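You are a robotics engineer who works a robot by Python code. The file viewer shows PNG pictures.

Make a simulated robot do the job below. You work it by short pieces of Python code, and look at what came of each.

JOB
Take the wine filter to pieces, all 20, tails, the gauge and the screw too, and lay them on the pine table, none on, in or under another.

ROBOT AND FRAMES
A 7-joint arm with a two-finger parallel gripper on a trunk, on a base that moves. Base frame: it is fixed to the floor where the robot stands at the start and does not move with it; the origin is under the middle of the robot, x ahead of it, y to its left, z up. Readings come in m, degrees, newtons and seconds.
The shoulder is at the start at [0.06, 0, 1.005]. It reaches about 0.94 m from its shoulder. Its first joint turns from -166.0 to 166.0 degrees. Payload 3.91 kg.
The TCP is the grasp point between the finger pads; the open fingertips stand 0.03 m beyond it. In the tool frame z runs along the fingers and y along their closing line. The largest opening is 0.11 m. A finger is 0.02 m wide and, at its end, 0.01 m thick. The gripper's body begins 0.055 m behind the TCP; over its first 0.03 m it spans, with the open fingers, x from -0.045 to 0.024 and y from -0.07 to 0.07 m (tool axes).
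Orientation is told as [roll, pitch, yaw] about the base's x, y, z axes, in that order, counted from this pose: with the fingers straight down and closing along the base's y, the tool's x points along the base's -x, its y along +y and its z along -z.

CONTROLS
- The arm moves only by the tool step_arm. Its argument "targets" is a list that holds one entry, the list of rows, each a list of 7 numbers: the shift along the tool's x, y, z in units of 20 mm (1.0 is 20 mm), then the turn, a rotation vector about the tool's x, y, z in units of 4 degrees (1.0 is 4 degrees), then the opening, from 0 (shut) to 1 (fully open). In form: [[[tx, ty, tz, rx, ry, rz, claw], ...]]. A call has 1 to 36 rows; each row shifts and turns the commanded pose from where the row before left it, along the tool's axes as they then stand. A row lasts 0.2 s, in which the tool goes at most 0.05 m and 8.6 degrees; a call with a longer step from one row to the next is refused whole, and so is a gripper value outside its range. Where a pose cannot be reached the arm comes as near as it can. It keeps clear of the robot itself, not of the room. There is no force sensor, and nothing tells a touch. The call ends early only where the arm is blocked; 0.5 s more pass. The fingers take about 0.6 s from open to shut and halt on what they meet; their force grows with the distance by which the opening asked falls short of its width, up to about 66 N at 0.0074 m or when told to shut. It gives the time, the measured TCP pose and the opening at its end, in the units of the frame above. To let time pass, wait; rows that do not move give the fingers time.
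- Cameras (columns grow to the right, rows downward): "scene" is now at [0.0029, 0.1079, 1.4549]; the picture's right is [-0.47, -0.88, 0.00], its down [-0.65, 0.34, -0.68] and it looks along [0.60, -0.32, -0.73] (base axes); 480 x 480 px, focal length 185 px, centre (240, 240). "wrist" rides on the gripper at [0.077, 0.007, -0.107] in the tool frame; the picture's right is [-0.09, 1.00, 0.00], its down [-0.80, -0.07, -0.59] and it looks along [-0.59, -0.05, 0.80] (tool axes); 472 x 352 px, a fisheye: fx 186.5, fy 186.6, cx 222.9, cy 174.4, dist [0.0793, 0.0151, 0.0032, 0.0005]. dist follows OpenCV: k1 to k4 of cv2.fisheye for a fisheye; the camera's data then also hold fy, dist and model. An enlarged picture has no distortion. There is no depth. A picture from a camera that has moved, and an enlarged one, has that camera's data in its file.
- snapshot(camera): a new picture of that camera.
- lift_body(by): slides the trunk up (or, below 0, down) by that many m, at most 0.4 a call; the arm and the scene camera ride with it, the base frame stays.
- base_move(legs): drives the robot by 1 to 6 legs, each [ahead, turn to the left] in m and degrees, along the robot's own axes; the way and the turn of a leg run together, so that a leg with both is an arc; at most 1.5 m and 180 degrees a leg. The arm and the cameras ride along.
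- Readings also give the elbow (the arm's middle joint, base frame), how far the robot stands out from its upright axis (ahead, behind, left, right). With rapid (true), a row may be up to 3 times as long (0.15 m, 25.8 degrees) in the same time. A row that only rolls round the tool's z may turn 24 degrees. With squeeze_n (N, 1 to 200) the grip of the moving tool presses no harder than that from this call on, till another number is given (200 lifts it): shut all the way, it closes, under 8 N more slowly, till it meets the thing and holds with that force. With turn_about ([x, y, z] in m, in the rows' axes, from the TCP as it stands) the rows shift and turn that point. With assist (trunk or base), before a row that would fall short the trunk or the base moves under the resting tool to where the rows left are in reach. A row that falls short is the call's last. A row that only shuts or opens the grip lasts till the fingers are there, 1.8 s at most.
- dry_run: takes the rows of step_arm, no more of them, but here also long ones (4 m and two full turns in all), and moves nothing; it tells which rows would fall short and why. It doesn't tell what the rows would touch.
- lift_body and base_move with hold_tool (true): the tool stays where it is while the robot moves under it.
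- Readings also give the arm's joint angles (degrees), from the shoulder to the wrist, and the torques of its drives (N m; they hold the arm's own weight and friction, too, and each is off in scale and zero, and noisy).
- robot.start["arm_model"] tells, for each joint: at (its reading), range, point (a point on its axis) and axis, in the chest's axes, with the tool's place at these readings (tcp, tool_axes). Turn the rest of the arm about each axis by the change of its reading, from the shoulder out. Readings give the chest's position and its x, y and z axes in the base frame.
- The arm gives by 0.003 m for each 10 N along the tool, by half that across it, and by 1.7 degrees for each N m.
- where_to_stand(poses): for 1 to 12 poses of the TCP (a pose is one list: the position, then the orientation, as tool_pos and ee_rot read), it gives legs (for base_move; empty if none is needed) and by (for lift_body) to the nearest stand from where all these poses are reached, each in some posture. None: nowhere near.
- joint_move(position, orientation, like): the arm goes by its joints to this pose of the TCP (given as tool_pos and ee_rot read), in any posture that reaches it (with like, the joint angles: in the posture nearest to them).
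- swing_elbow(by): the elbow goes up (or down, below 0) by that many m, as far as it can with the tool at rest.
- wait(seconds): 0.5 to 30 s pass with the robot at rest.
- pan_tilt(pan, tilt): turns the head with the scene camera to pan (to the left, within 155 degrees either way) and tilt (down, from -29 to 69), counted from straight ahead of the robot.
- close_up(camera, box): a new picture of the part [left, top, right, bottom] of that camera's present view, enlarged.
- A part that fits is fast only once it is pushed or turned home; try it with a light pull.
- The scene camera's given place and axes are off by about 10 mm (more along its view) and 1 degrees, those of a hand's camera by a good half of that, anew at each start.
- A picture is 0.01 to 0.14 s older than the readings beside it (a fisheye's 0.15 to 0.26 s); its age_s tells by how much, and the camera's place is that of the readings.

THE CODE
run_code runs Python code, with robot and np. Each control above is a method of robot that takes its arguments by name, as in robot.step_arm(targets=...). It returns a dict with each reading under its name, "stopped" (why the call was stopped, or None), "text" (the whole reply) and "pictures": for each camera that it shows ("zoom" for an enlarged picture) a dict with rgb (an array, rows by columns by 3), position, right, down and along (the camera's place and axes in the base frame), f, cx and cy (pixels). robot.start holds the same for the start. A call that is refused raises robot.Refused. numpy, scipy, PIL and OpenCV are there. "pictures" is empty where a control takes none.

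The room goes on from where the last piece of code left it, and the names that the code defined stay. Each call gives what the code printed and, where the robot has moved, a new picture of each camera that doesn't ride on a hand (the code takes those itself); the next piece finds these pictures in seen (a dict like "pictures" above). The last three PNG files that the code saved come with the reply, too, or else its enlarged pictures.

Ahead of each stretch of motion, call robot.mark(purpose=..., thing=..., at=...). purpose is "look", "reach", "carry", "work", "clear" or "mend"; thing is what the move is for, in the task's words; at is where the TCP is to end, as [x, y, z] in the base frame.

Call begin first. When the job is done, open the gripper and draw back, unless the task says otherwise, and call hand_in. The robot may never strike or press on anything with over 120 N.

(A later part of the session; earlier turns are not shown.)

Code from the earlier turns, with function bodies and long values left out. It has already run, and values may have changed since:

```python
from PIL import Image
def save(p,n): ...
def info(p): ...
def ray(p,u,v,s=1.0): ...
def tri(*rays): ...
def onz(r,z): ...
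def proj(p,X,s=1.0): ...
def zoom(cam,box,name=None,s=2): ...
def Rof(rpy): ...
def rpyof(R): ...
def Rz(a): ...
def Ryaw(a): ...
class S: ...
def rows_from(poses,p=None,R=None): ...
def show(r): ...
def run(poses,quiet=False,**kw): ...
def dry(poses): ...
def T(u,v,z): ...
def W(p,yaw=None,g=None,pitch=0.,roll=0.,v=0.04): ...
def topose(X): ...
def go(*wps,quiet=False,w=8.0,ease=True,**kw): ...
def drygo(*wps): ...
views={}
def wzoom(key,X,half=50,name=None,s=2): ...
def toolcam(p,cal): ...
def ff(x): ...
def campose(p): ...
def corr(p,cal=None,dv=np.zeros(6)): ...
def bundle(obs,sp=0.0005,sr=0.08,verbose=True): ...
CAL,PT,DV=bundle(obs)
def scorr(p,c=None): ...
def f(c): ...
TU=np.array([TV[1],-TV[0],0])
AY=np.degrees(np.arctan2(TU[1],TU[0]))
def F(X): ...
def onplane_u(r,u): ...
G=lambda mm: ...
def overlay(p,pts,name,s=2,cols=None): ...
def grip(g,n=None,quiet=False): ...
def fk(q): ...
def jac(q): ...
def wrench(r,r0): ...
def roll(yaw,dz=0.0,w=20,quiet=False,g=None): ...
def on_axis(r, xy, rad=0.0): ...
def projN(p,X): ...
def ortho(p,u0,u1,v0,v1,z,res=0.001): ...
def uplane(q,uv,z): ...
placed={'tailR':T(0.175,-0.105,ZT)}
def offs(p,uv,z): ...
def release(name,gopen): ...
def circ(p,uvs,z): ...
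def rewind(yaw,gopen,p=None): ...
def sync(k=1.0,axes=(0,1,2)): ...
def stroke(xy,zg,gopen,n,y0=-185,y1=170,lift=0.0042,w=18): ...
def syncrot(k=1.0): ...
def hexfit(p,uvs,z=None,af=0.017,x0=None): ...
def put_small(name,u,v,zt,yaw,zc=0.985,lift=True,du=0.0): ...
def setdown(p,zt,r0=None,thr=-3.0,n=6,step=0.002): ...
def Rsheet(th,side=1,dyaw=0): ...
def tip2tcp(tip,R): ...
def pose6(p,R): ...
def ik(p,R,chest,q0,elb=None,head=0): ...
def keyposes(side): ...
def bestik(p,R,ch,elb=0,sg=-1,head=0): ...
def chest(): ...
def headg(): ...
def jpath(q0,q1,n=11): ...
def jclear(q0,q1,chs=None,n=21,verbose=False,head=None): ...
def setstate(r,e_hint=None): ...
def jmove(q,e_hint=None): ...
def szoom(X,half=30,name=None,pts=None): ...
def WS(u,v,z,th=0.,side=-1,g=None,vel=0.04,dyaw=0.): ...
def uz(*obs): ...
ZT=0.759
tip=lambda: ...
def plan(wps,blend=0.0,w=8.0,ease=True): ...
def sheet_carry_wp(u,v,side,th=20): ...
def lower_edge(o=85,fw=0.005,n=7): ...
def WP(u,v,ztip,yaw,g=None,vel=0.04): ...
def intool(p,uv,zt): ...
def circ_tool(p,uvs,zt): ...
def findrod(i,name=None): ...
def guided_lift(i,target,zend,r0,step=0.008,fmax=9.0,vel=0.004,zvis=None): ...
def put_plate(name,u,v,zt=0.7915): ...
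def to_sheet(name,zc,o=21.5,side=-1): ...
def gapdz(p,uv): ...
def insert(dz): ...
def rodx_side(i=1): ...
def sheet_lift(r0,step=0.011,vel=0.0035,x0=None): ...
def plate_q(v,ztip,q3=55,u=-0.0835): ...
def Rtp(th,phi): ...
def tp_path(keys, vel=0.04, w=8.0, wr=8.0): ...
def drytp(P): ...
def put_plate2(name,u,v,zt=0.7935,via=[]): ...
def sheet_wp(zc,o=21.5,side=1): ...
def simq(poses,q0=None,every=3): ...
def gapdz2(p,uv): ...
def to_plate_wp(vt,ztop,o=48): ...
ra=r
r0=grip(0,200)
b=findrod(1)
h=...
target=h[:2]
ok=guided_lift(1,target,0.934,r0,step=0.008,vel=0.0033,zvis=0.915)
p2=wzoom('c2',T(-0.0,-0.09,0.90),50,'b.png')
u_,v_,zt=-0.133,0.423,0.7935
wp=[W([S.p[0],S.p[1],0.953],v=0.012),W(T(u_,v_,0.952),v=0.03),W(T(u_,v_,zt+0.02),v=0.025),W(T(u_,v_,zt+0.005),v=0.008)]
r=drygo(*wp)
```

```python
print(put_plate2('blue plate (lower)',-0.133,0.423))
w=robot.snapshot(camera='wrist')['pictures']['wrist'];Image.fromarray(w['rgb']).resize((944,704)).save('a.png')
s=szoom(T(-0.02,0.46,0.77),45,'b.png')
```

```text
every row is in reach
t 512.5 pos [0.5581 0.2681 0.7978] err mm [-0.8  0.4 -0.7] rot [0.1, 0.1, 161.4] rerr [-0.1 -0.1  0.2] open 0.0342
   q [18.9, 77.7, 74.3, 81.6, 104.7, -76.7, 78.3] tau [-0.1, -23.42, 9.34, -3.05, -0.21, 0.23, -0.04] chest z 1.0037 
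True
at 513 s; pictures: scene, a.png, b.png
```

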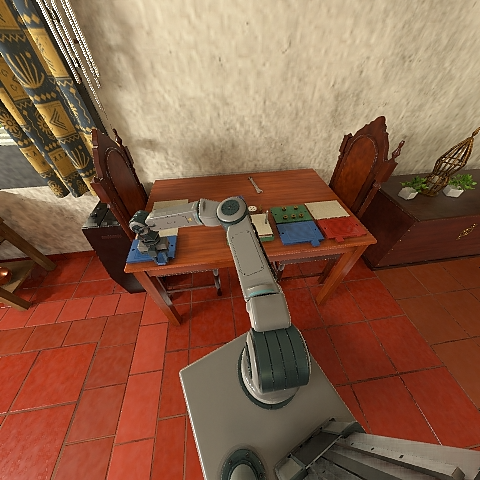

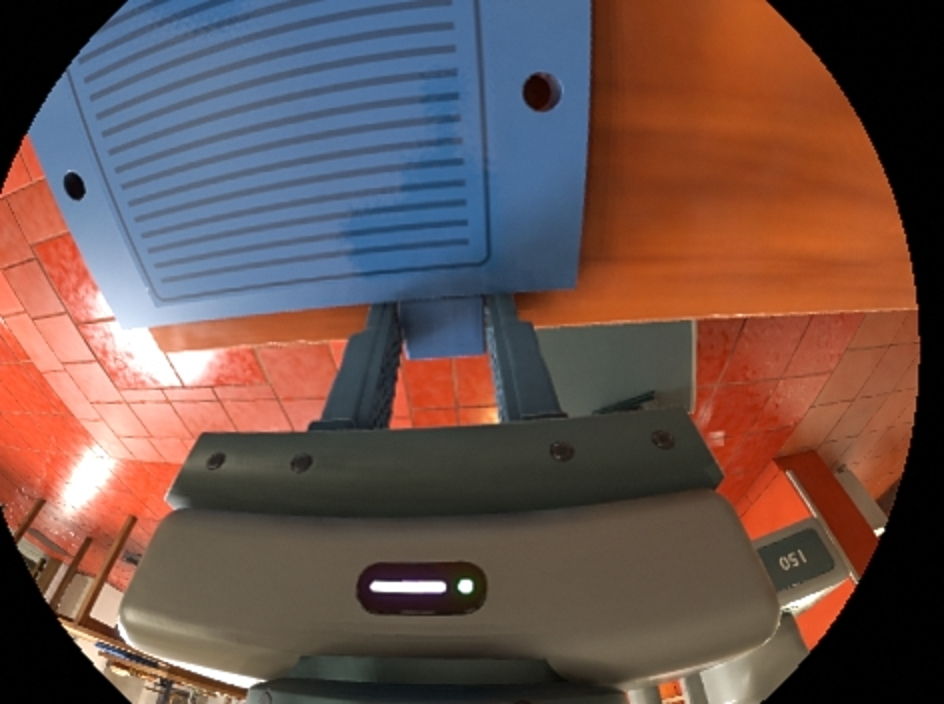

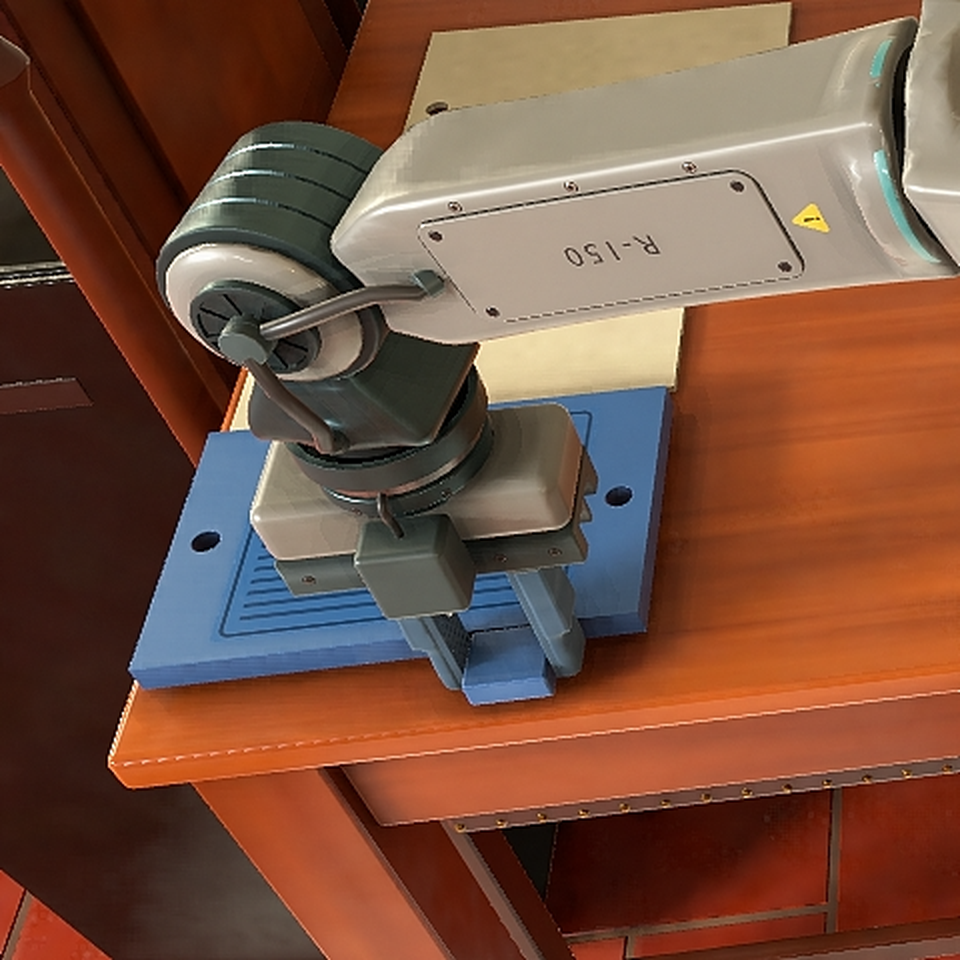

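```python
q=scorr(s);print([np.round(F(onz(ray(q,*uv,2),0.778))[:2],4) for uv in [(670,388),(209,432),(130,668),(638,613)]],[np.round(F(onz(ray(q,*uv,2),0.759))[:2],4) for uv in [(108,765),(900,672)]])
ok=setdown(T(-0.133,0.423,0.7925),0.7925,thr=-3.5);print(ok)
if ok:
    release('blue plate (lower)',50);placed['plate3']=T(-0.051,0.475,ZT)
print(S.p,S.last['tool_pos'])
```

```text
[array([0.0178, 0.3736]), array([0.0226, 0.5893]), array([-0.1186,  0.5881]), array([-0.122,  0.375])] [array([-0.1544,  0.596 ]), array([-0.1572,  0.2649])]
z 0.7914 meas 0.7939 ez 3.2 fz -0.8
True
[0.5589 0.2677 0.7914] [0.5586, 0.2686, 0.7937]
at 514 s; pictures: scene
```

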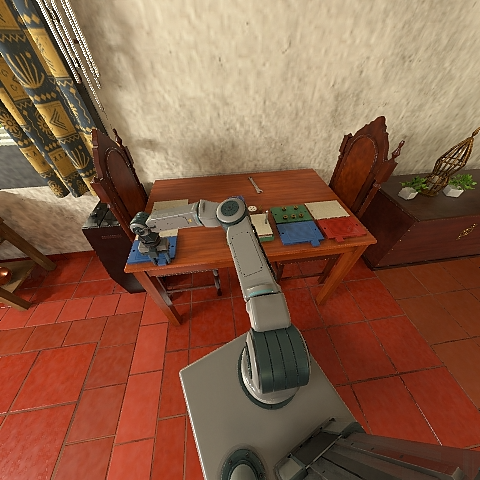

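```python
ps=views['s3']
for uv in [(108,785),(8,813),(125,680),(190,530)]:
    o_,d_=ray(toolcam(ps,CAL),*uv,2);print(uv,np.round(o_+d_*(0.0095-o_[0])/d_[0],4))
def armpts(q):
    P_,Q_,ax,pt=fk(q);Rc=Rz(headg());return [F(Rc@np.array(a)+chest()) for a in pt],F(Rc@P_+chest())
def segd(a,b,x):
    t=np.clip((x-a)@(b-a)/((b-a)@(b-a)),0,1);return np.linalg.norm(a+t*(b-a)-x)
def simq2(poses,q0=None,every=3,elb=None):
    q=np.array(S.last['joint angles'] if q0 is None else q0,float);ch=chest();hd=headg()
    for i,(p_,R_,g_) in enumerate(poses):
        q,e=ik(p_,R_,ch,q,head=hd,elb=elb)
        pts,tc=armpts(q);el,wr=pts[3],pts[5]
        d=min(min(segd(el,wr,np.array([0,s*0.09,0.8935])),segd(wr,wr+(tc-wr)*0.5,np.array([0,s*0.09,0.8935]))) for s in(-1,1))
        if i%every==0 or i==len(poses)-1: print(i,np.round(F(p_+0.03*R_[:,2]),3),np.round(q),round(e,1),'elbow',np.round(el,2),'wrist',np.round(wr,2),'rod',round(d,3))
    return q
em=[45,0,AY-135]
wp=[W(S.p+[0,0,0.05],v=0.022),W(tip2tcp(T(-0.11,0.19,0.885),Rof(em)),em[2],G(40),roll=em[0]),WS(-0.095,0,0.865,3.5,1),WS(-0.095,0,0.8295,3.5,1,vel=0.012)]
wp_all=wp+[WS(-0.0712,0,0.829,3.5,1),WS(-0.0712,0,0.922,0,1)]+sheet_carry_wp(0.235,0.215,1)
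for elb in (70,45):
    q=simq2(topose(plan(wp_all)),every=4,elb=elb)
r=drygo(*wp_all)
```

```text
(108, 785) [ 0.0095 -0.021   0.0037]
(8, 813) [ 0.0095 -0.0257  0.0019]
(125, 680) [ 0.0095 -0.0216  0.0137]
(190, 530) [ 0.0095 -0.0201  0.0299]
0 [-0.133  0.423  0.772] [ 18.  74.  70.  81. 109. -74.  77.] 0.0 elbow [-0.24  0.1   1.09] wrist [-0.13  0.42  1.01] rod 0.294
4 [-0.129  0.357  0.83 ] [ 21.  67.  70.  85. 110. -85.  64.] 0.0 elbow [-0.26  0.08  1.14] wrist [-0.14  0.41  1.06] rod 0.325
8 [-0.117  0.241  0.867] [ 30.  60.  70. 103.  94. -93.  51.] 0.0 elbow [-0.28  0.03  1.18] wrist [-0.19  0.35  1.06] rod 0.279
12 [-0.104  0.134  0.879] [ 46.  58.  70. 128.  62. -94.  46.] 0.0 elbow [-0.3  -0.06  1.19] wrist [-0.27  0.24  1.01] rod 0.23
16 [-0.096  0.037  0.869] [ 80.  86.  70. 143.  -2. -90.  15.] 0.0 elbow [-0.39 -0.26  1.02] wrist [-0.32  0.07  0.92] rod 0.226
20 [-0.095 -0.     0.836] [105. 117.  70. 139. -23. -57. -12.] 0.0 elbow [-0.55 -0.27  0.82] wrist [-0.33  0.    0.85] rod 0.249
24 [-0.07   0.016  0.923] [ 89.  83.  70. 140. -17. -72.  19.] 0.0 elbow [-0.44 -0.29  1.04] wrist [-0.3   0.02  0.92] rod 0.217
28 [-0.059  0.134  0.927] [ 66.  80.  70. 137.  -8. -91.  21.] 0.0 elbow [-0.33 -0.19  1.05] wrist [-0.29  0.13  0.93] rod 0.199
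32 [-0.033  0.234  0.928] [ 48.  78.  70. 127.   2. -96.  23.] 0.0 elbow [-0.27 -0.09  1.07] wrist [-0.27  0.23  0.93] rod 0.222
36 [0.085 0.225 0.913] [ 46.  77.  70. 106.   9. -74.  21.] 0.0 elbow [-0.26 -0.08  1.07] wrist [-0.15  0.23  0.94] rod 0.148
40 [0.202 0.217 0.898] [ 39.  80.  70.  79.  19. -53.  11.] 0.0 elbow [-0.25 -0.04  1.05] wrist [-0.03  0.22  0.96] rod 0.131
44 [0.235 0.215 0.828] [ 35.  88.  70.  66.  22. -46.   5.] 0.0 elbow [-0.24 -0.01  1.01] wrist [0.01 0.22 0.91] rod 0.092
47 [0.235 0.215 0.812] [ 35.  90.  70.  65.  20. -46.   6.] 0.0 elbow [-0.24 -0.01  0.99] wrist [0.01 0.21 0.89] rod 0.087
0 [-0.133  0.423  0.772] [  8.  60.  45.  81. 134. -58.  67.] 0.0 elbow [-0.28  0.15  1.17] wrist [-0.13  0.42  1.01] rod 0.345
4 [-0.129  0.357  0.83 ] [ 10.  53.  45.  85. 131. -69.  55.] 0.0 elbow [-0.3   0.13  1.21] wrist [-0.14  0.41  1.06] rod 0.331
8 [-0.117  0.241  0.867] [ 17.  44.  45. 103. 110. -73.  46.] 0.0 elbow [-0.33  0.1   1.26] wrist [-0.19  0.35  1.06] rod 0.279
12 [-0.104  0.134  0.879] [ 29.  38.  45. 128.  71. -72.  56.] 0.0 elbow [-0.35  0.04  1.28] wrist [-0.27  0.24  1.01] rod 0.23
16 [-0.096  0.037  0.869] [ 59.  54.  45. 143.   7. -88.  56.] 0.0 elbow [-0.34 -0.13  1.21] wrist [-0.32  0.07  0.92] rod 0.226
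20 [-0.095 -0.     0.836] [ 77.  71.  45. 139. -26. -83.  43.] 0.0 elbow [-0.39 -0.24  1.1 ] wrist [-0.33  0.    0.85] rod 0.249
24 [-0.07   0.016  0.923] [ 68.  53.  45. 140. -15. -83.  56.] 0.0 elbow [-0.38 -0.17  1.21] wrist [-0.3   0.02  0.92] rod 0.217
28 [-0.059  0.134  0.927] [ 46.  52.  45. 137.   4. -92.  56.] 0.0 elbow [-0.32 -0.06  1.22] wrist [-0.29  0.13  0.93] rod 0.199
32 [-0.033  0.234  0.928] [ 30.  53.  45. 127.  17. -91.  54.] 0.0 elbow [-0.29  0.02  1.21] wrist [-0.27  0.23  0.93] rod 0.222
36 [0.085 0.225 0.913] [ 33.  58.  45. 106.  18. -68.  47.] 0.0 elbow [-0.28  0.    1.19] wrist [-0.15  0.23  0.94] rod 0.148
40 [0.202 0.217 0.898] [ 30.  66.  45.  79.  26. -46.  33.] 0.0 elbow [-0.26  0.02  1.13] wrist [-0.03  0.22  0.96] rod 0.138
44 [0.235 0.215 0.828] [ 27.  76.  45.  66.  29. -39.  26.] 0.0 elbow [-0.24  0.03  1.07] wrist [0.01 0.22 0.91] rod 0.107
47 [0.235 0.215 0.812] [ 27.  77.  45.  65.  28. -39.  27.] 0.0 elbow [-0.24  0.03  1.06] wrist [0.01 0.21 0.89] rod 0.101
every row is in reach
at 514 s; pictures: scene
```

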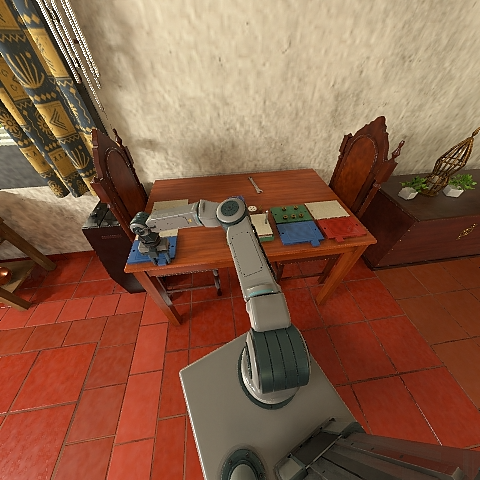

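```python
robot.mark(purpose='reach',thing='fourth sheet',at=list(wp[-1]['p']))
r=go(*wp)
p=wzoom('s4',T(-0.078,0,0.815),36,'a.png')
Image.fromarray(p['full']['rgb']).resize((944,704)).save('b.png')
s=szoom(T(-0.15,0,0.79),35,'c.png')
```

```text
t 518.8 pos [ 0.4316 -0.1361  0.8317] err mm [ 1.1 -0.7  0.4] rot [86.6, -0.2, -108.7] rerr [-0.2 -0.   0.1] open 0.0401
   q [60.7, 61.5, 29.2, 138.6, -22.3, -91.3, 60.0] tau [0.2, -16.57, 3.74, -0.04, -0.67, -0.88, -0.04] chest z 1.0041
at 519 s; pictures: scene, a.png, b.png, c.png
```

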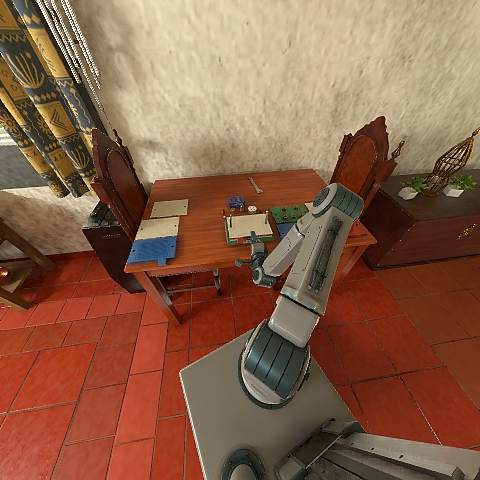

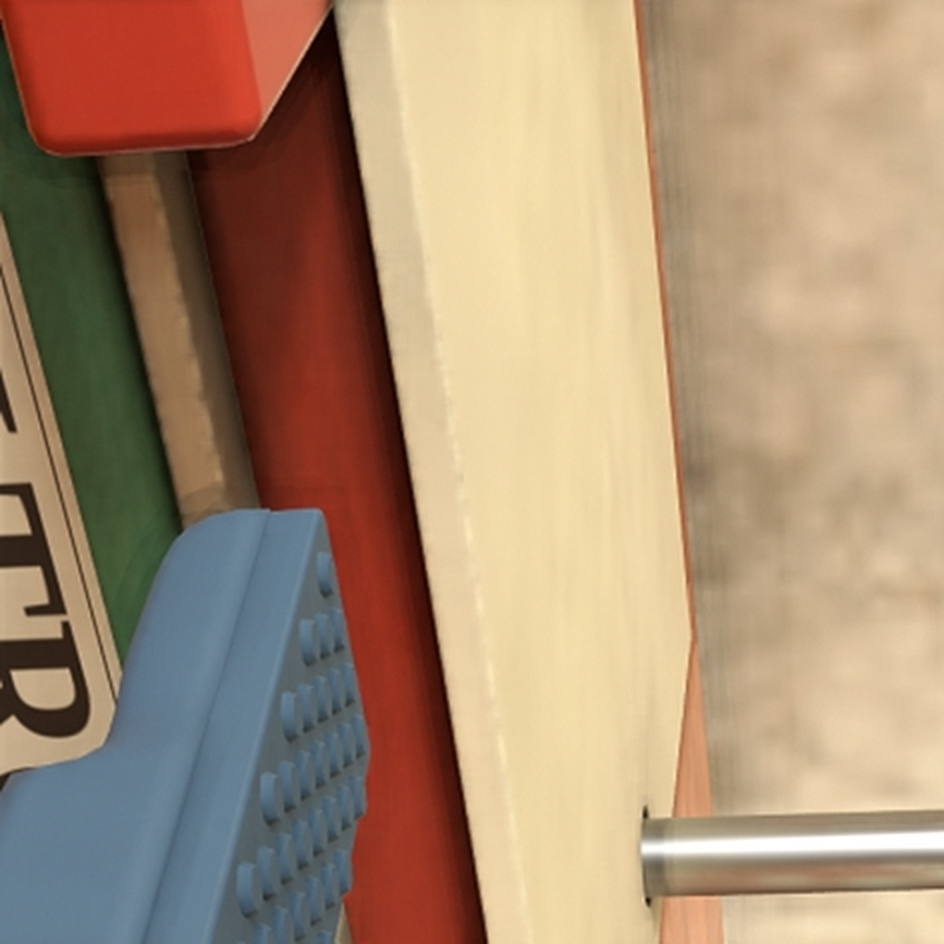

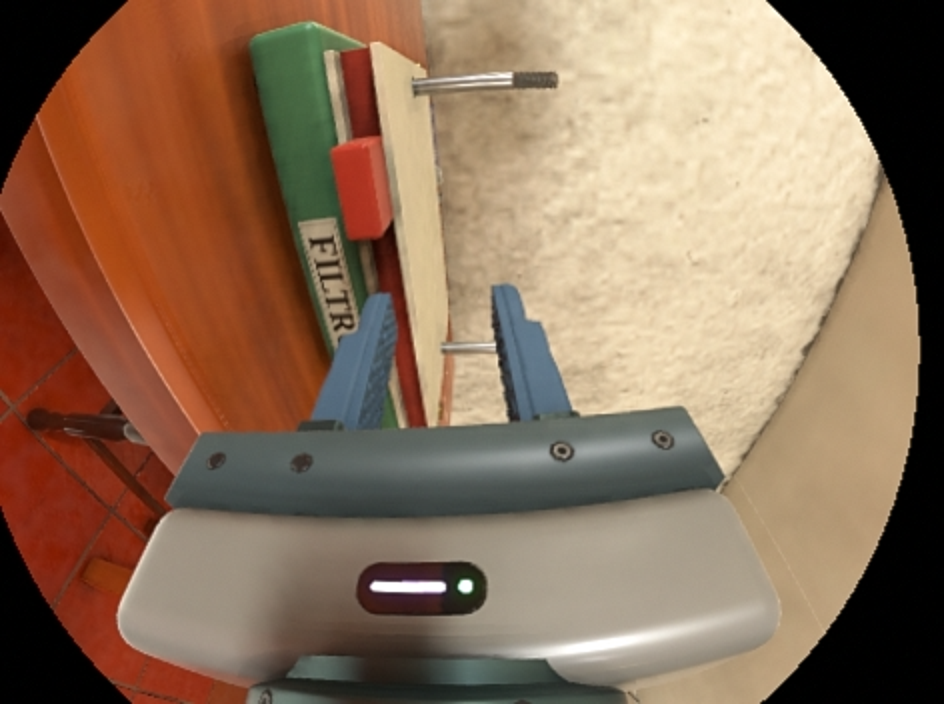

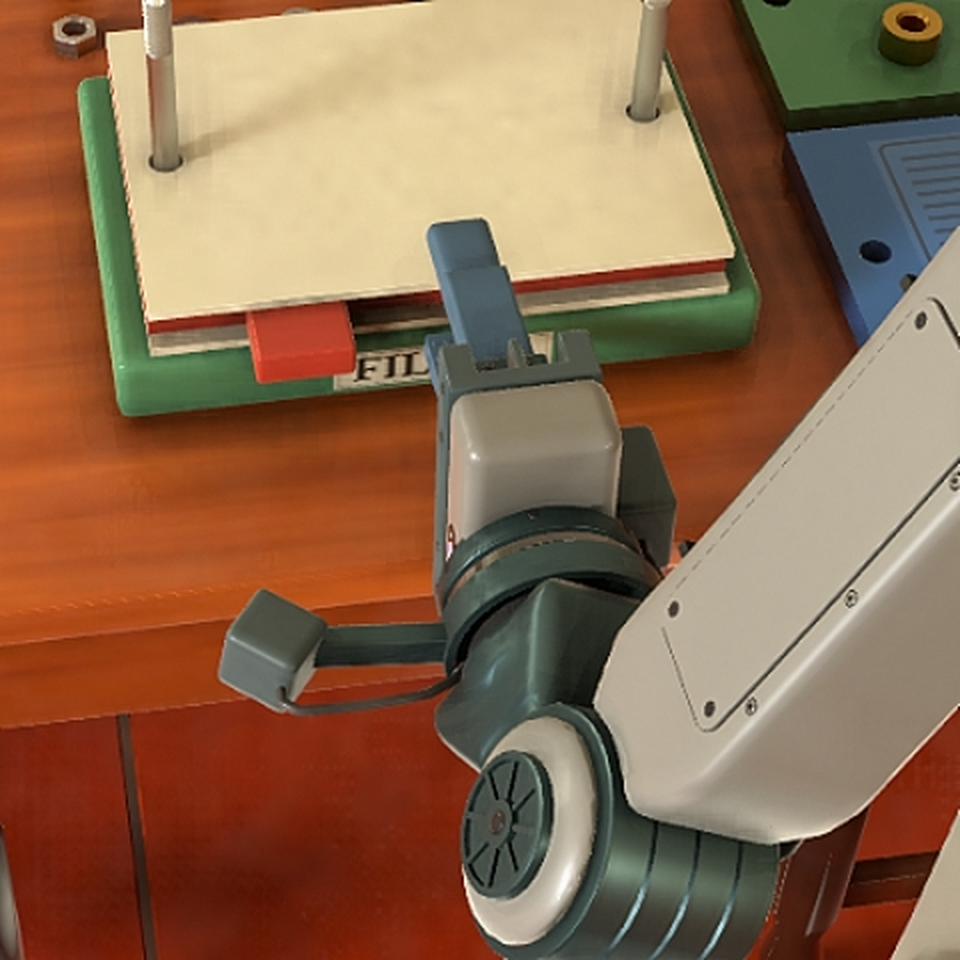

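```python
def onu(p,uv,u):
    o_,d_=ray(toolcam(p,CAL),*uv,2);O=p['tp']+p['tR']@o_;D=p['tR']@d_
    t=(u-F(O)[0])/(D@TU);return F(O+t*D)
def onx(p,uv,x=0.0095):
    o_,d_=ray(toolcam(p,CAL),*uv,2);X=o_+d_*(x-o_[0])/d_[0];return X,F(p['tp']+p['tR']@X)
for nm,uv,u in [('S4 under',(413,470),-0.078),('S4 top',(462,470),-0.078),('S5 under',(170,470),-0.078),('S5 top',(218,470),-0.078),('P4 bottom',(253,470),-0.0705)]:
    print(nm,np.round(onu(p,uv,u),4))
for uv in [(322,510),(333,555),(185,530),(108,745)]: print(uv,[np.round(a,4) for a in onx(p,uv)])
print(np.round(onu(ps,(405,470),-0.078),4),[np.round(a,4) for a in onx(ps,(335,514))])
```

```text
S4 under [-0.078   0.0036  0.8118]
S4 top [-0.078   0.0034  0.8154]
S5 under [-0.078   0.0045  0.794 ]
S5 top [-0.078   0.0043  0.7975]
P4 bottom [-0.0705  0.0004  0.7978]
(322, 510) [array([ 0.0095, -0.0208,  0.0308]), array([-0.0942,  0.0092,  0.8091])]
(333, 555) [array([ 0.0095, -0.0193,  0.0245]), array([-0.1003,  0.0092,  0.8109])]
(185, 530) [array([ 0.0095, -0.0297,  0.0294]), array([-0.096 ,  0.0091,  0.8003])]
(108, 745) [array([ 0.0095, -0.0298,  0.0043]), array([-0.1211,  0.0091,  0.8017])]
[-0.078   0.003   0.8297] [array([ 0.0095, -0.0118,  0.0305]), array([-0.0939,  0.0086,  0.8272])]
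at 519 s; pictures: none, as the robot has not moved
```

```python
robot.mark(purpose='reach',thing='fourth sheet',at=list(S.p+0.024*TU))
ra=S.last
r=go(W(S.p+[0,0,0.0003]+0.008*TU,v=0.008),W(S.p+[0,0,0.0003]+0.0240*TU,v=0.005));print(np.round(wrench(r,ra),1))
p=wzoom('s4b',T(-0.074,0,0.812),28,'a.png')
print(rodx_side())
```

```text
t 520.3 pos [ 0.4555 -0.1432  0.8318] err mm [ 2.3 -0.1  0.2] rot [86.5, -0.1, -108.7] rerr [-0.1  0.   0.1] open 0.0401
   q [59.9, 61.3, 30.2, 135.0, -20.7, -87.9, 60.9] tau [0.38, -18.11, 4.27, -0.4, -0.59, -0.9, 0.0] chest z 1.0041 
[ 1.4 -0.8  1.8  0.2  0.3 -0. ]
(np.float64(0.08886286210209016), 74)
at 520 s; pictures: scene, a.png
```

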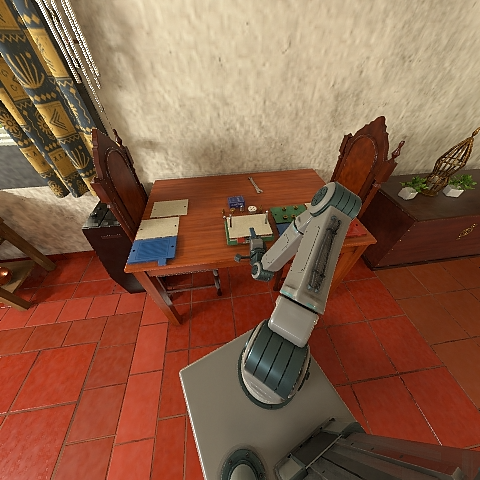

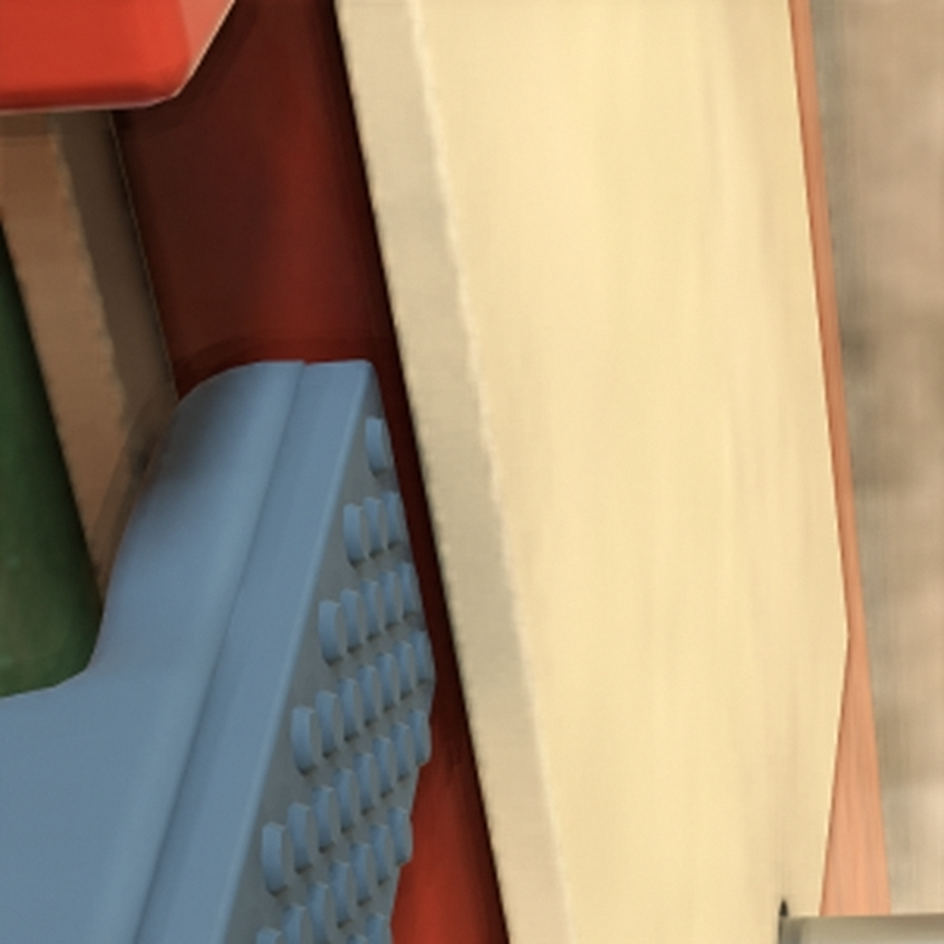

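```python
r0=run([(S.p.copy(),S.R.copy(),G(g_)) for g_ in (33,25,17,9,0,0)],squeeze_n=200)
p=wzoom('s4c',T(-0.074,0,0.830),32,'a.png')
Image.fromarray(p['full']['rgb']).resize((944,704)).save('b.png');print(rodx_side())
```

```text
t 522.7 pos [ 0.4555 -0.1434  0.832 ] err mm [ 2.3 -0.3  0.4] rot [86.5, -0.2, -108.7] rerr [-0.2  0.1  0.1] open 0.0026
   q [59.9, 61.1, 30.2, 135.1, -20.6, -87.6, 61.0] tau [0.17, -18.25, 4.43, -0.54, -0.63, -1.09, -0.04] chest z 1.0041 
(np.float64(0.08960637158531722), 74)
at 523 s; pictures: scene, a.png, b.png
```

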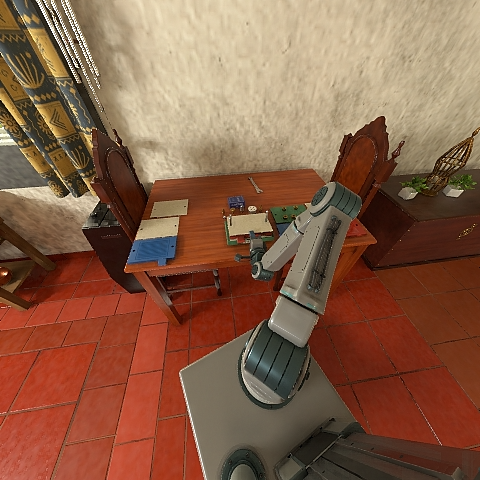

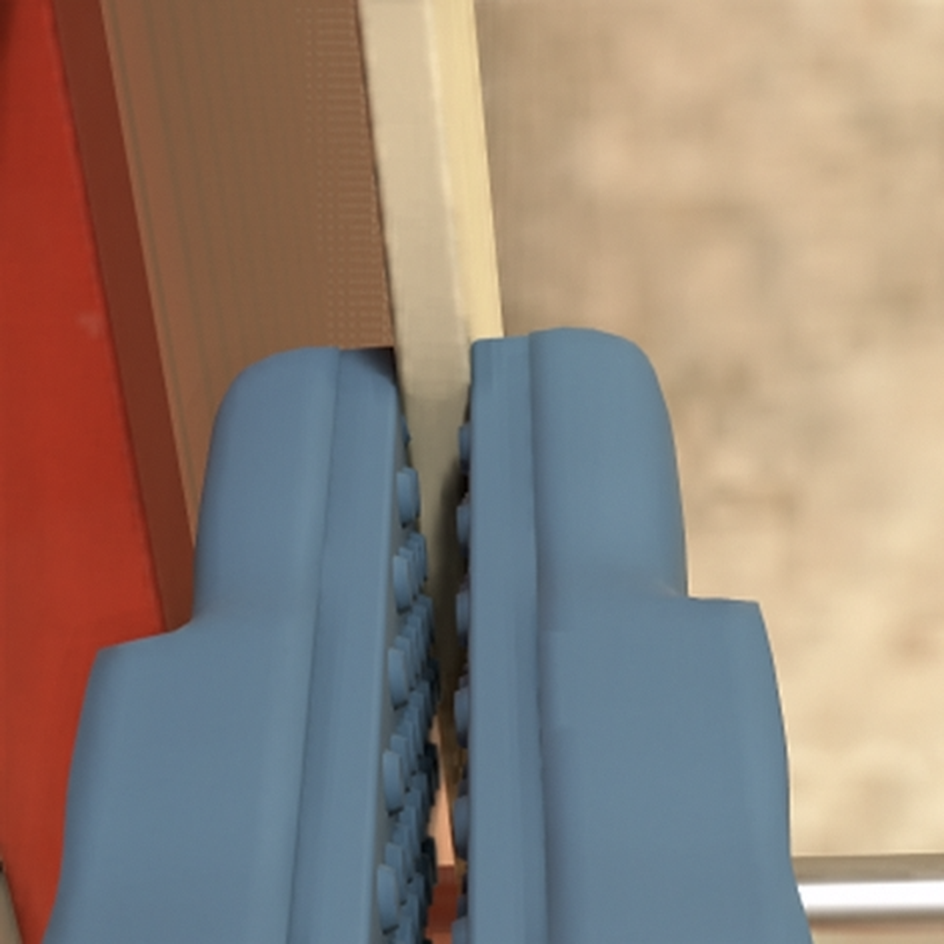

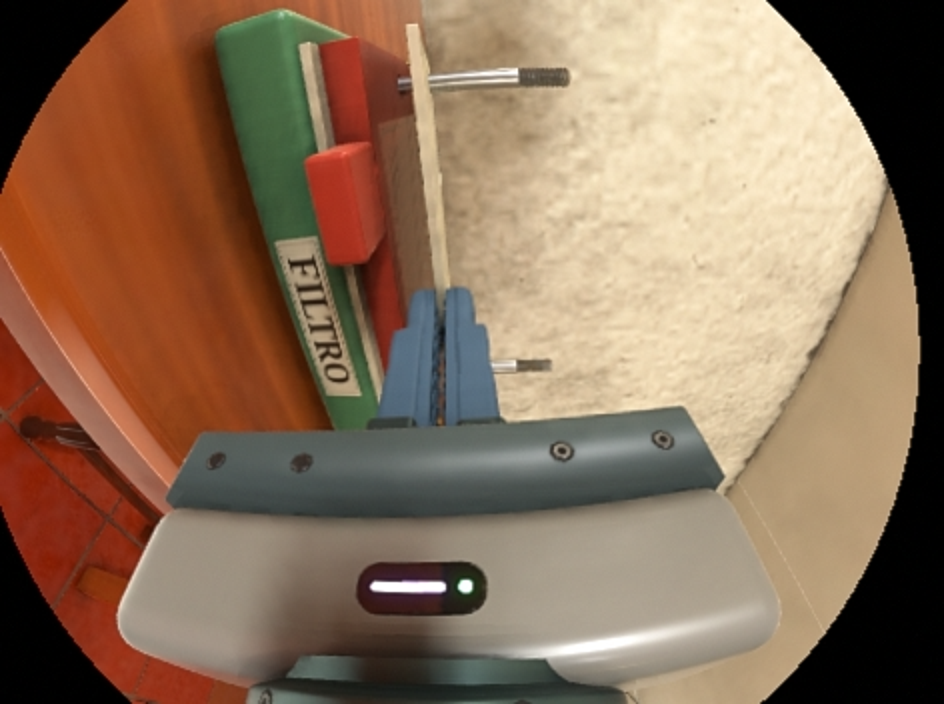

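```python
robot.mark(purpose='work',thing='fourth sheet',at=[S.p[0],S.p[1],0.922])
t0=tip()
r=go(WS(t0[0]-0.0003,t0[1],t0[2]+0.0075,0,1,vel=0.0022));print(rodx_side())
if abs(r['opening']-r0['opening'])<0.0009:
    print(sheet_lift(r0,x0=0.0895))
w=robot.snapshot(camera='wrist')['pictures']['wrist'];Image.fromarray(w['rgb']).resize((944,704)).save('b.png')
s=szoom(T(0.17,0.15,0.78),35,'c.png')
```

```text
t 524.0 pos [ 0.4533 -0.1425  0.8393] err mm [0.5 0.5 2. ] rot [90.0, 0.1, -108.7] rerr [ 0.1 -0.   0.1] open 0.0026
   q [59.9, 62.4, 30.0, 134.6, -23.0, -91.3, 60.8] tau [-0.08, -17.33, 4.26, -0.6, -0.61, -1.15, -0.06] chest z 1.0041 
(np.float64(0.08920952037334966), 74)
z 0.8483 err [0.2 1.  0. ] rod -0.29 74 F [ 0.3  0.1 -0.7] [90.0, 0.1, -108.7] 0.0026
z 0.8593 err [0.7 1.1 0.9] rod -0.05 68 F [-0.1 -0.5 -0.4] [90.0, 0.1, -108.7] 0.0026
z 0.8703 err [ 0.4 -0.6  2.2] rod -0.28 48 F [ 1.2  0.2 -1.1] [90.0, 0.1, -108.7] 0.0026
z 0.8813 err [0.2 0.7 1.3] rod 0.78 20 F [ 1.  -1.  -1.5] [90.0, 0.1, -108.7] 0.0026
z 0.8923 err [1.4 0.3 2.1] rod -0.73 9 F [ 2.5 -1.  -2.2] [90.0, 0.1, -108.7] 0.0026
z 0.903 err [ 1.8 -0.1  2.5] rod -0.63 42 F [ 2.2 -1.2 -1.9] [90.0, 0.1, -108.8] 0.0026
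True
at 533 s; pictures: scene, b.png, c.png
```

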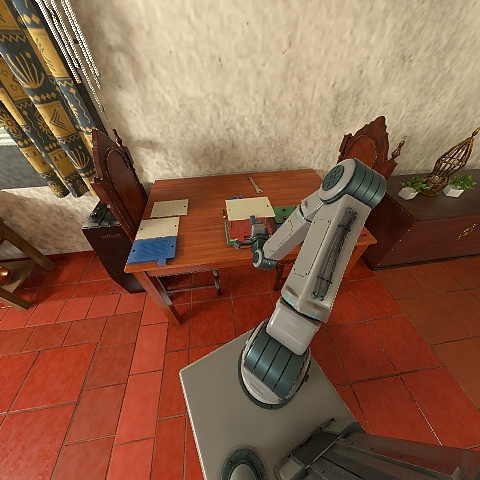

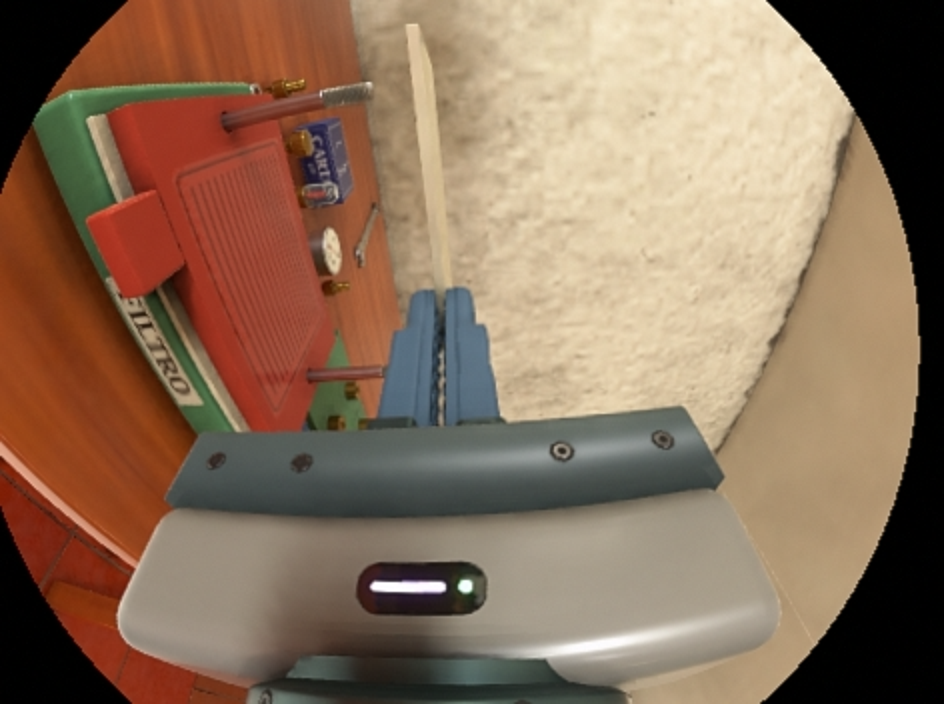

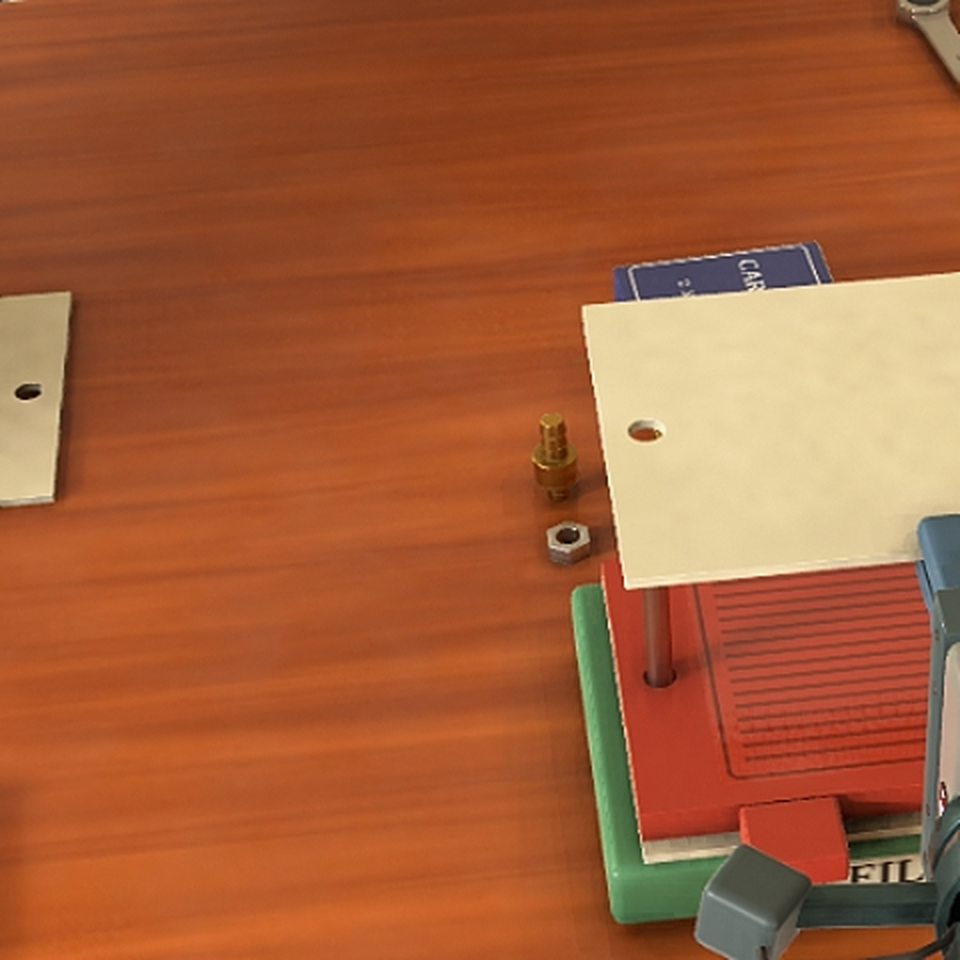

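```python
wp=sheet_carry_wp(0.235,0.211,1)
r=drygo(*wp)
if 'every row' in r['text']:
    robot.mark(purpose='carry',thing='fourth sheet',at=list(wp[-1]['p']))
    r=go(*wp,ease=2)
w=robot.snapshot(camera='wrist')['pictures']['wrist'];Image.fromarray(w['rgb']).resize((944,704)).save('a.png')
s=szoom(T(0.22,0.21,0.79),45,'b.png')
```

```text
every row is in reach
t 538.2 pos [ 0.8122 -0.0413  0.8226] err mm [-0.3  1.1  0.4] rot [70.3, 0.0, -108.5] rerr [-0.1 -0.3  0.3] open 0.0026
   q [26.6, 76.7, 43.2, 65.7, 26.6, -38.7, 29.4] tau [0.55, -26.0, 5.95, -5.77, -0.62, -0.57, -0.04] chest z 1.0056
at 538 s; pictures: scene, a.png, b.png
```

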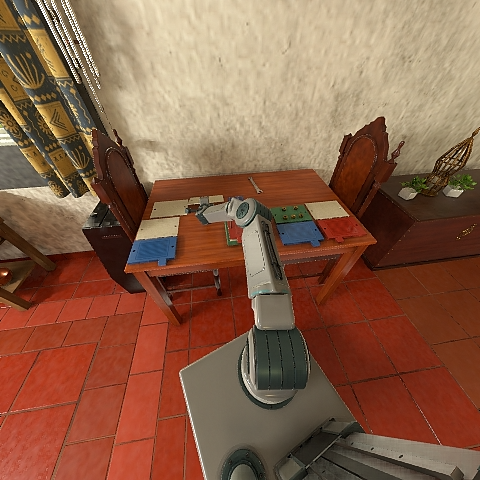

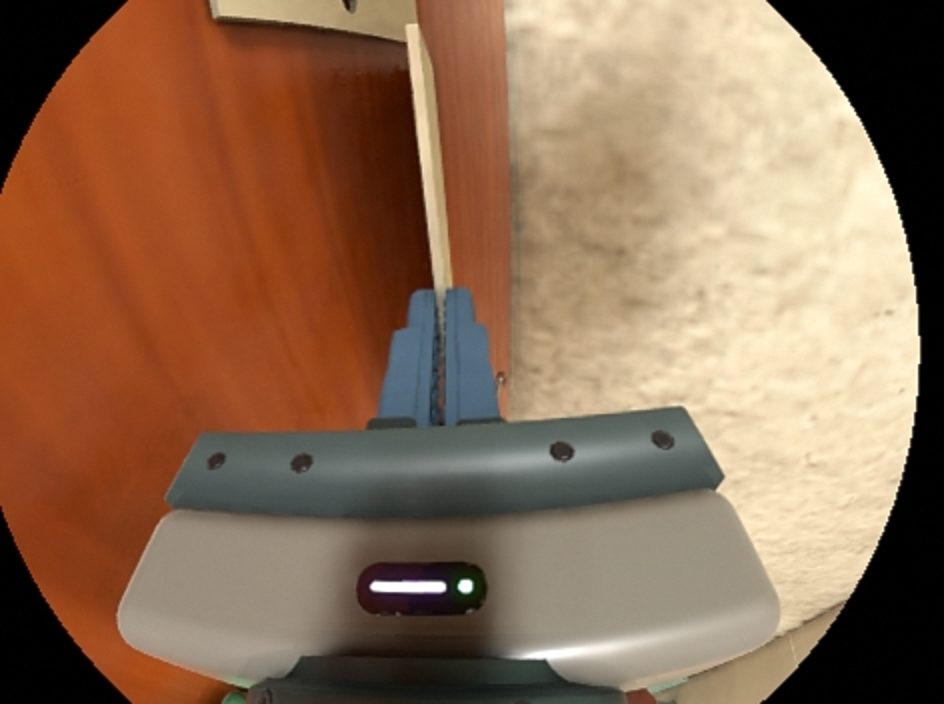

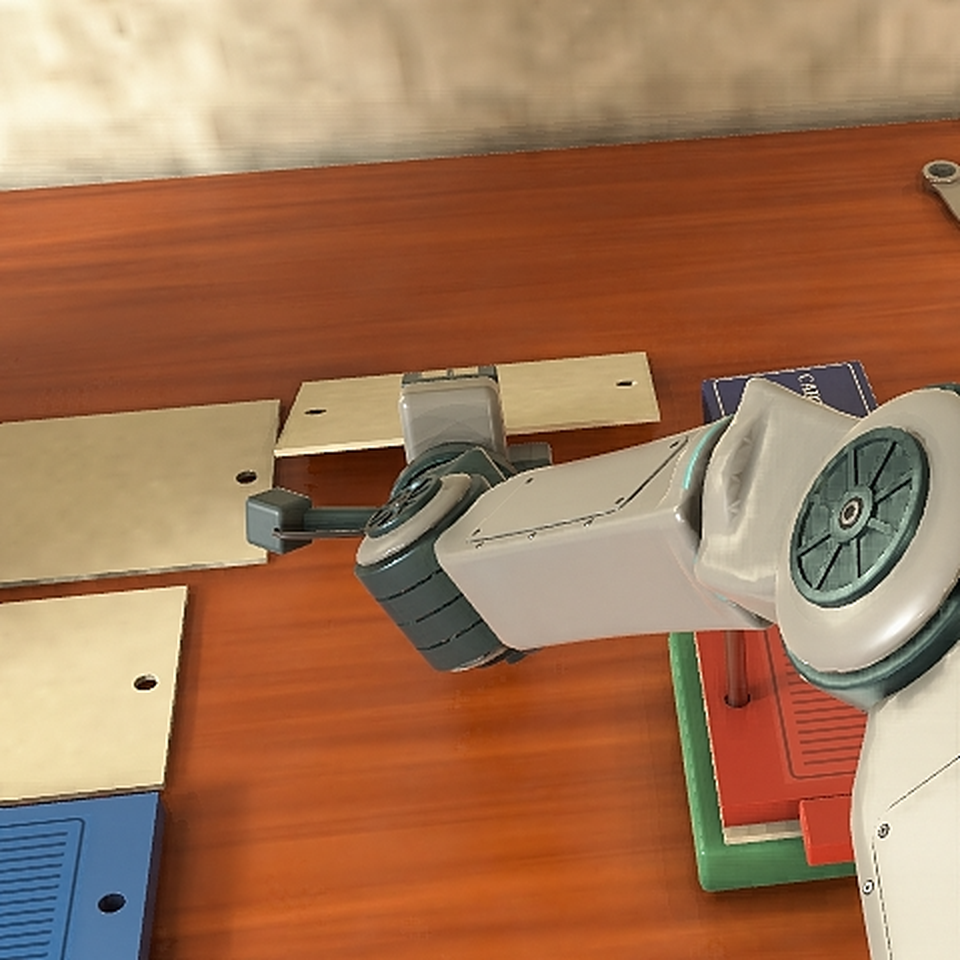

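```python
robot.mark(purpose='clear',thing='fourth sheet',at=list(S.p))
r=lower_edge(87,0.0)
w=robot.snapshot(camera='wrist')['pictures']['wrist'];Image.fromarray(w['rgb']).resize((944,704)).save('a.png')
t0=tip();em=[42,0,AY-130]
wp=[WS(t0[0]-0.016,t0[1],t0[2]-0.0005,20,1,g=G(87),vel=0.005),WS(t0[0]-0.045,t0[1]+0.005,t0[2]+0.05,24,1,g=G(75),vel=0.025),
    W(tip2tcp(T(0.0,0.21,0.925),Rof(em)),em[2],G(48),roll=em[0]),W(tip2tcp(T(-0.075,0.13,0.915),Rof([18,0,AY-158])),AY-158,G(48),roll=18),
    WP(-0.084,0.0523,0.86,AY-180),WP(-0.084,0.0523,0.809+0.008,AY-180,vel=0.016)]
q=simq2(topose(plan(wp)),every=2);r=drygo(*wp)
```

```text
t 540.1 pos [ 0.8125 -0.0409  0.8244] err mm [0.  1.5 2.2] rot [70.2, 0.0, -108.5] rerr [-0.1 -0.2  0.3] open 0.0866
   q [26.5, 76.5, 43.1, 65.7, 27.1, -38.6, 29.2] tau [0.44, -26.27, 5.68, -5.67, -0.5, -0.43, -0.06] chest z 1.0056 
0 [0.233 0.211 0.812] [ 27.  76.  43.  67.  27. -39.  30.] 0.0 elbow [-0.24  0.03  1.07] wrist [0.01 0.21 0.89] rod 0.099
2 [0.223 0.211 0.812] [ 28.  75.  43.  70.  26. -41.  31.] 0.0 elbow [-0.24  0.03  1.07] wrist [0.   0.21 0.89] rod 0.102
4 [0.205 0.213 0.836] [ 29.  70.  43.  75.  31. -41.  29.] 0.0 elbow [-0.25  0.02  1.11] wrist [-0.01  0.21  0.92] rod 0.121
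6 [0.168 0.215 0.869] [ 28.  62.  43.  83.  46. -45.  25.] 0.0 elbow [-0.26  0.03  1.16] wrist [-0.04  0.23  0.98] rod 0.147
8 [0.105 0.211 0.89 ] [ 25.  54.  43.  89.  68. -56.  22.] 0.0 elbow [-0.29  0.05  1.2 ] wrist [-0.08  0.27  1.02] rod 0.171
10 [0.042 0.21  0.911] [ 22.  48.  43.  91.  88. -64.  23.] 0.0 elbow [-0.31  0.07  1.24] wrist [-0.11  0.3   1.07] rod 0.206
12 [-0.011  0.197  0.923] [ 22.  43.  43.  92. 105. -68.  24.] 0.0 elbow [-0.33  0.07  1.26] wrist [-0.12  0.3   1.11] rod 0.224
14 [-0.043  0.163  0.919] [ 27.  40.  43.  93. 119. -68.  25.] 0.0 elbow [-0.34  0.05  1.28] wrist [-0.11  0.26  1.13] rod 0.205
16 [-0.073  0.13   0.914] [ 34.  37.  43.  96. 131. -65.  25.] 0.0 elbow [-0.36  0.02  1.29] wrist [-0.1   0.2   1.14] rod 0.188
18 [-0.081  0.089  0.885] [ 43.  39.  43.  97. 140. -60.  26.] 0.0 elbow [-0.36 -0.02  1.28] wrist [-0.09  0.12  1.12] rod 0.15
20 [-0.084  0.053  0.856] [ 50.  42.  43.  99. 146. -54.  26.] 0.0 elbow [-0.36 -0.06  1.27] wrist [-0.08  0.05  1.09] rod 0.132
22 [-0.084  0.052  0.825] [ 50.  45.  43.  99. 142. -51.  29.] 0.0 elbow [-0.35 -0.07  1.26] wrist [-0.08  0.05  1.06] rod 0.112
23 [-0.084  0.052  0.817] [ 50.  46.  43. 100. 141. -51.  30.] 0.0 elbow [-0.35 -0.07  1.25] wrist [-0.08  0.05  1.05] rod 0.108
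every row is in reach
at 540 s; pictures: scene, a.png
```

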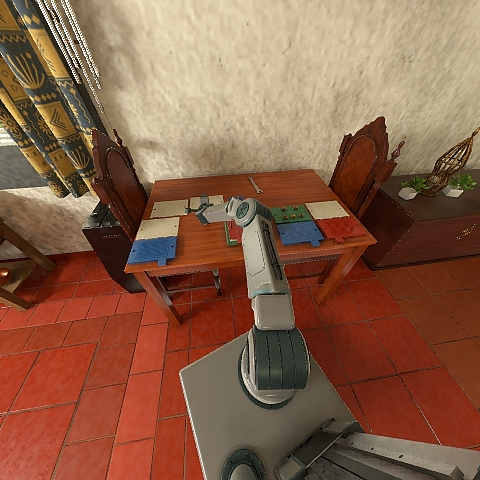

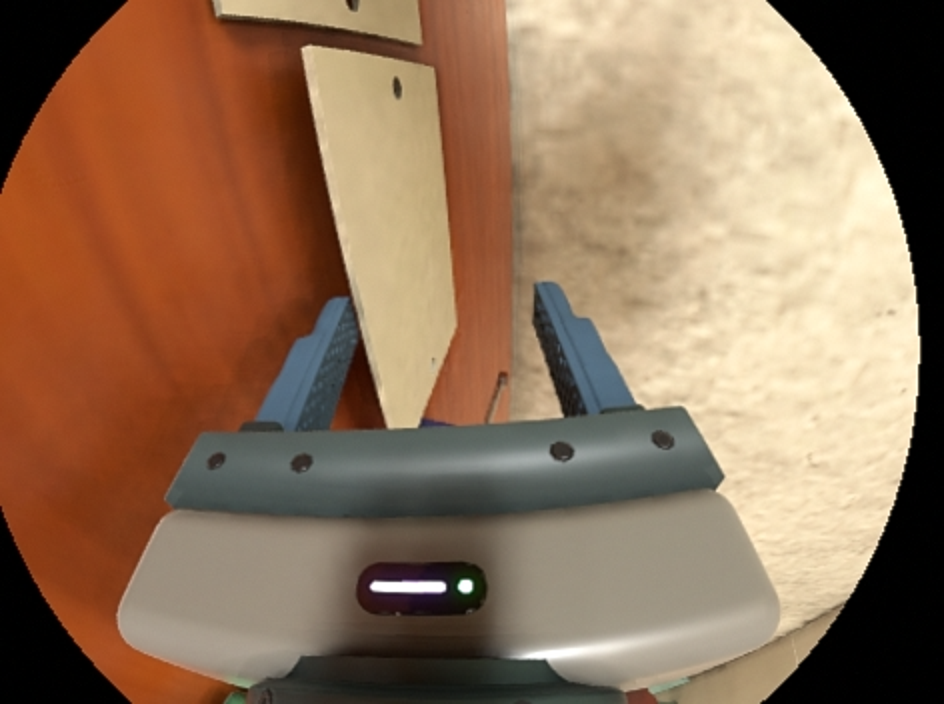

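```python
robot.mark(purpose='reach',thing='red plate (lower)',at=list(T(-0.084,0.0523,0.8285)))
r=go(*wp);ra=r
p=wzoom('p4a',T(-0.075,0.0523,0.809),45,'a.png')
s=szoom(T(0.22,0.21,0.79),45,'b.png')
Image.fromarray(p['full']['rgb']).resize((944,704)).save('c.png')
```

```text
t 545.3 pos [ 0.487  -0.0993  0.8476] err mm [ 1.  -0.2  0.6] rot [0.1, 0.0, 161.5] rerr [-0.1  0.   0.3] open 0.0477
   q [60.0, 55.9, 61.5, 99.3, 124.0, -61.2, 40.3] tau [-0.01, -19.29, 6.85, -4.53, -0.06, 0.12, -0.01] chest z 1.0046
at 545 s; pictures: scene, a.png, b.png, c.png
```

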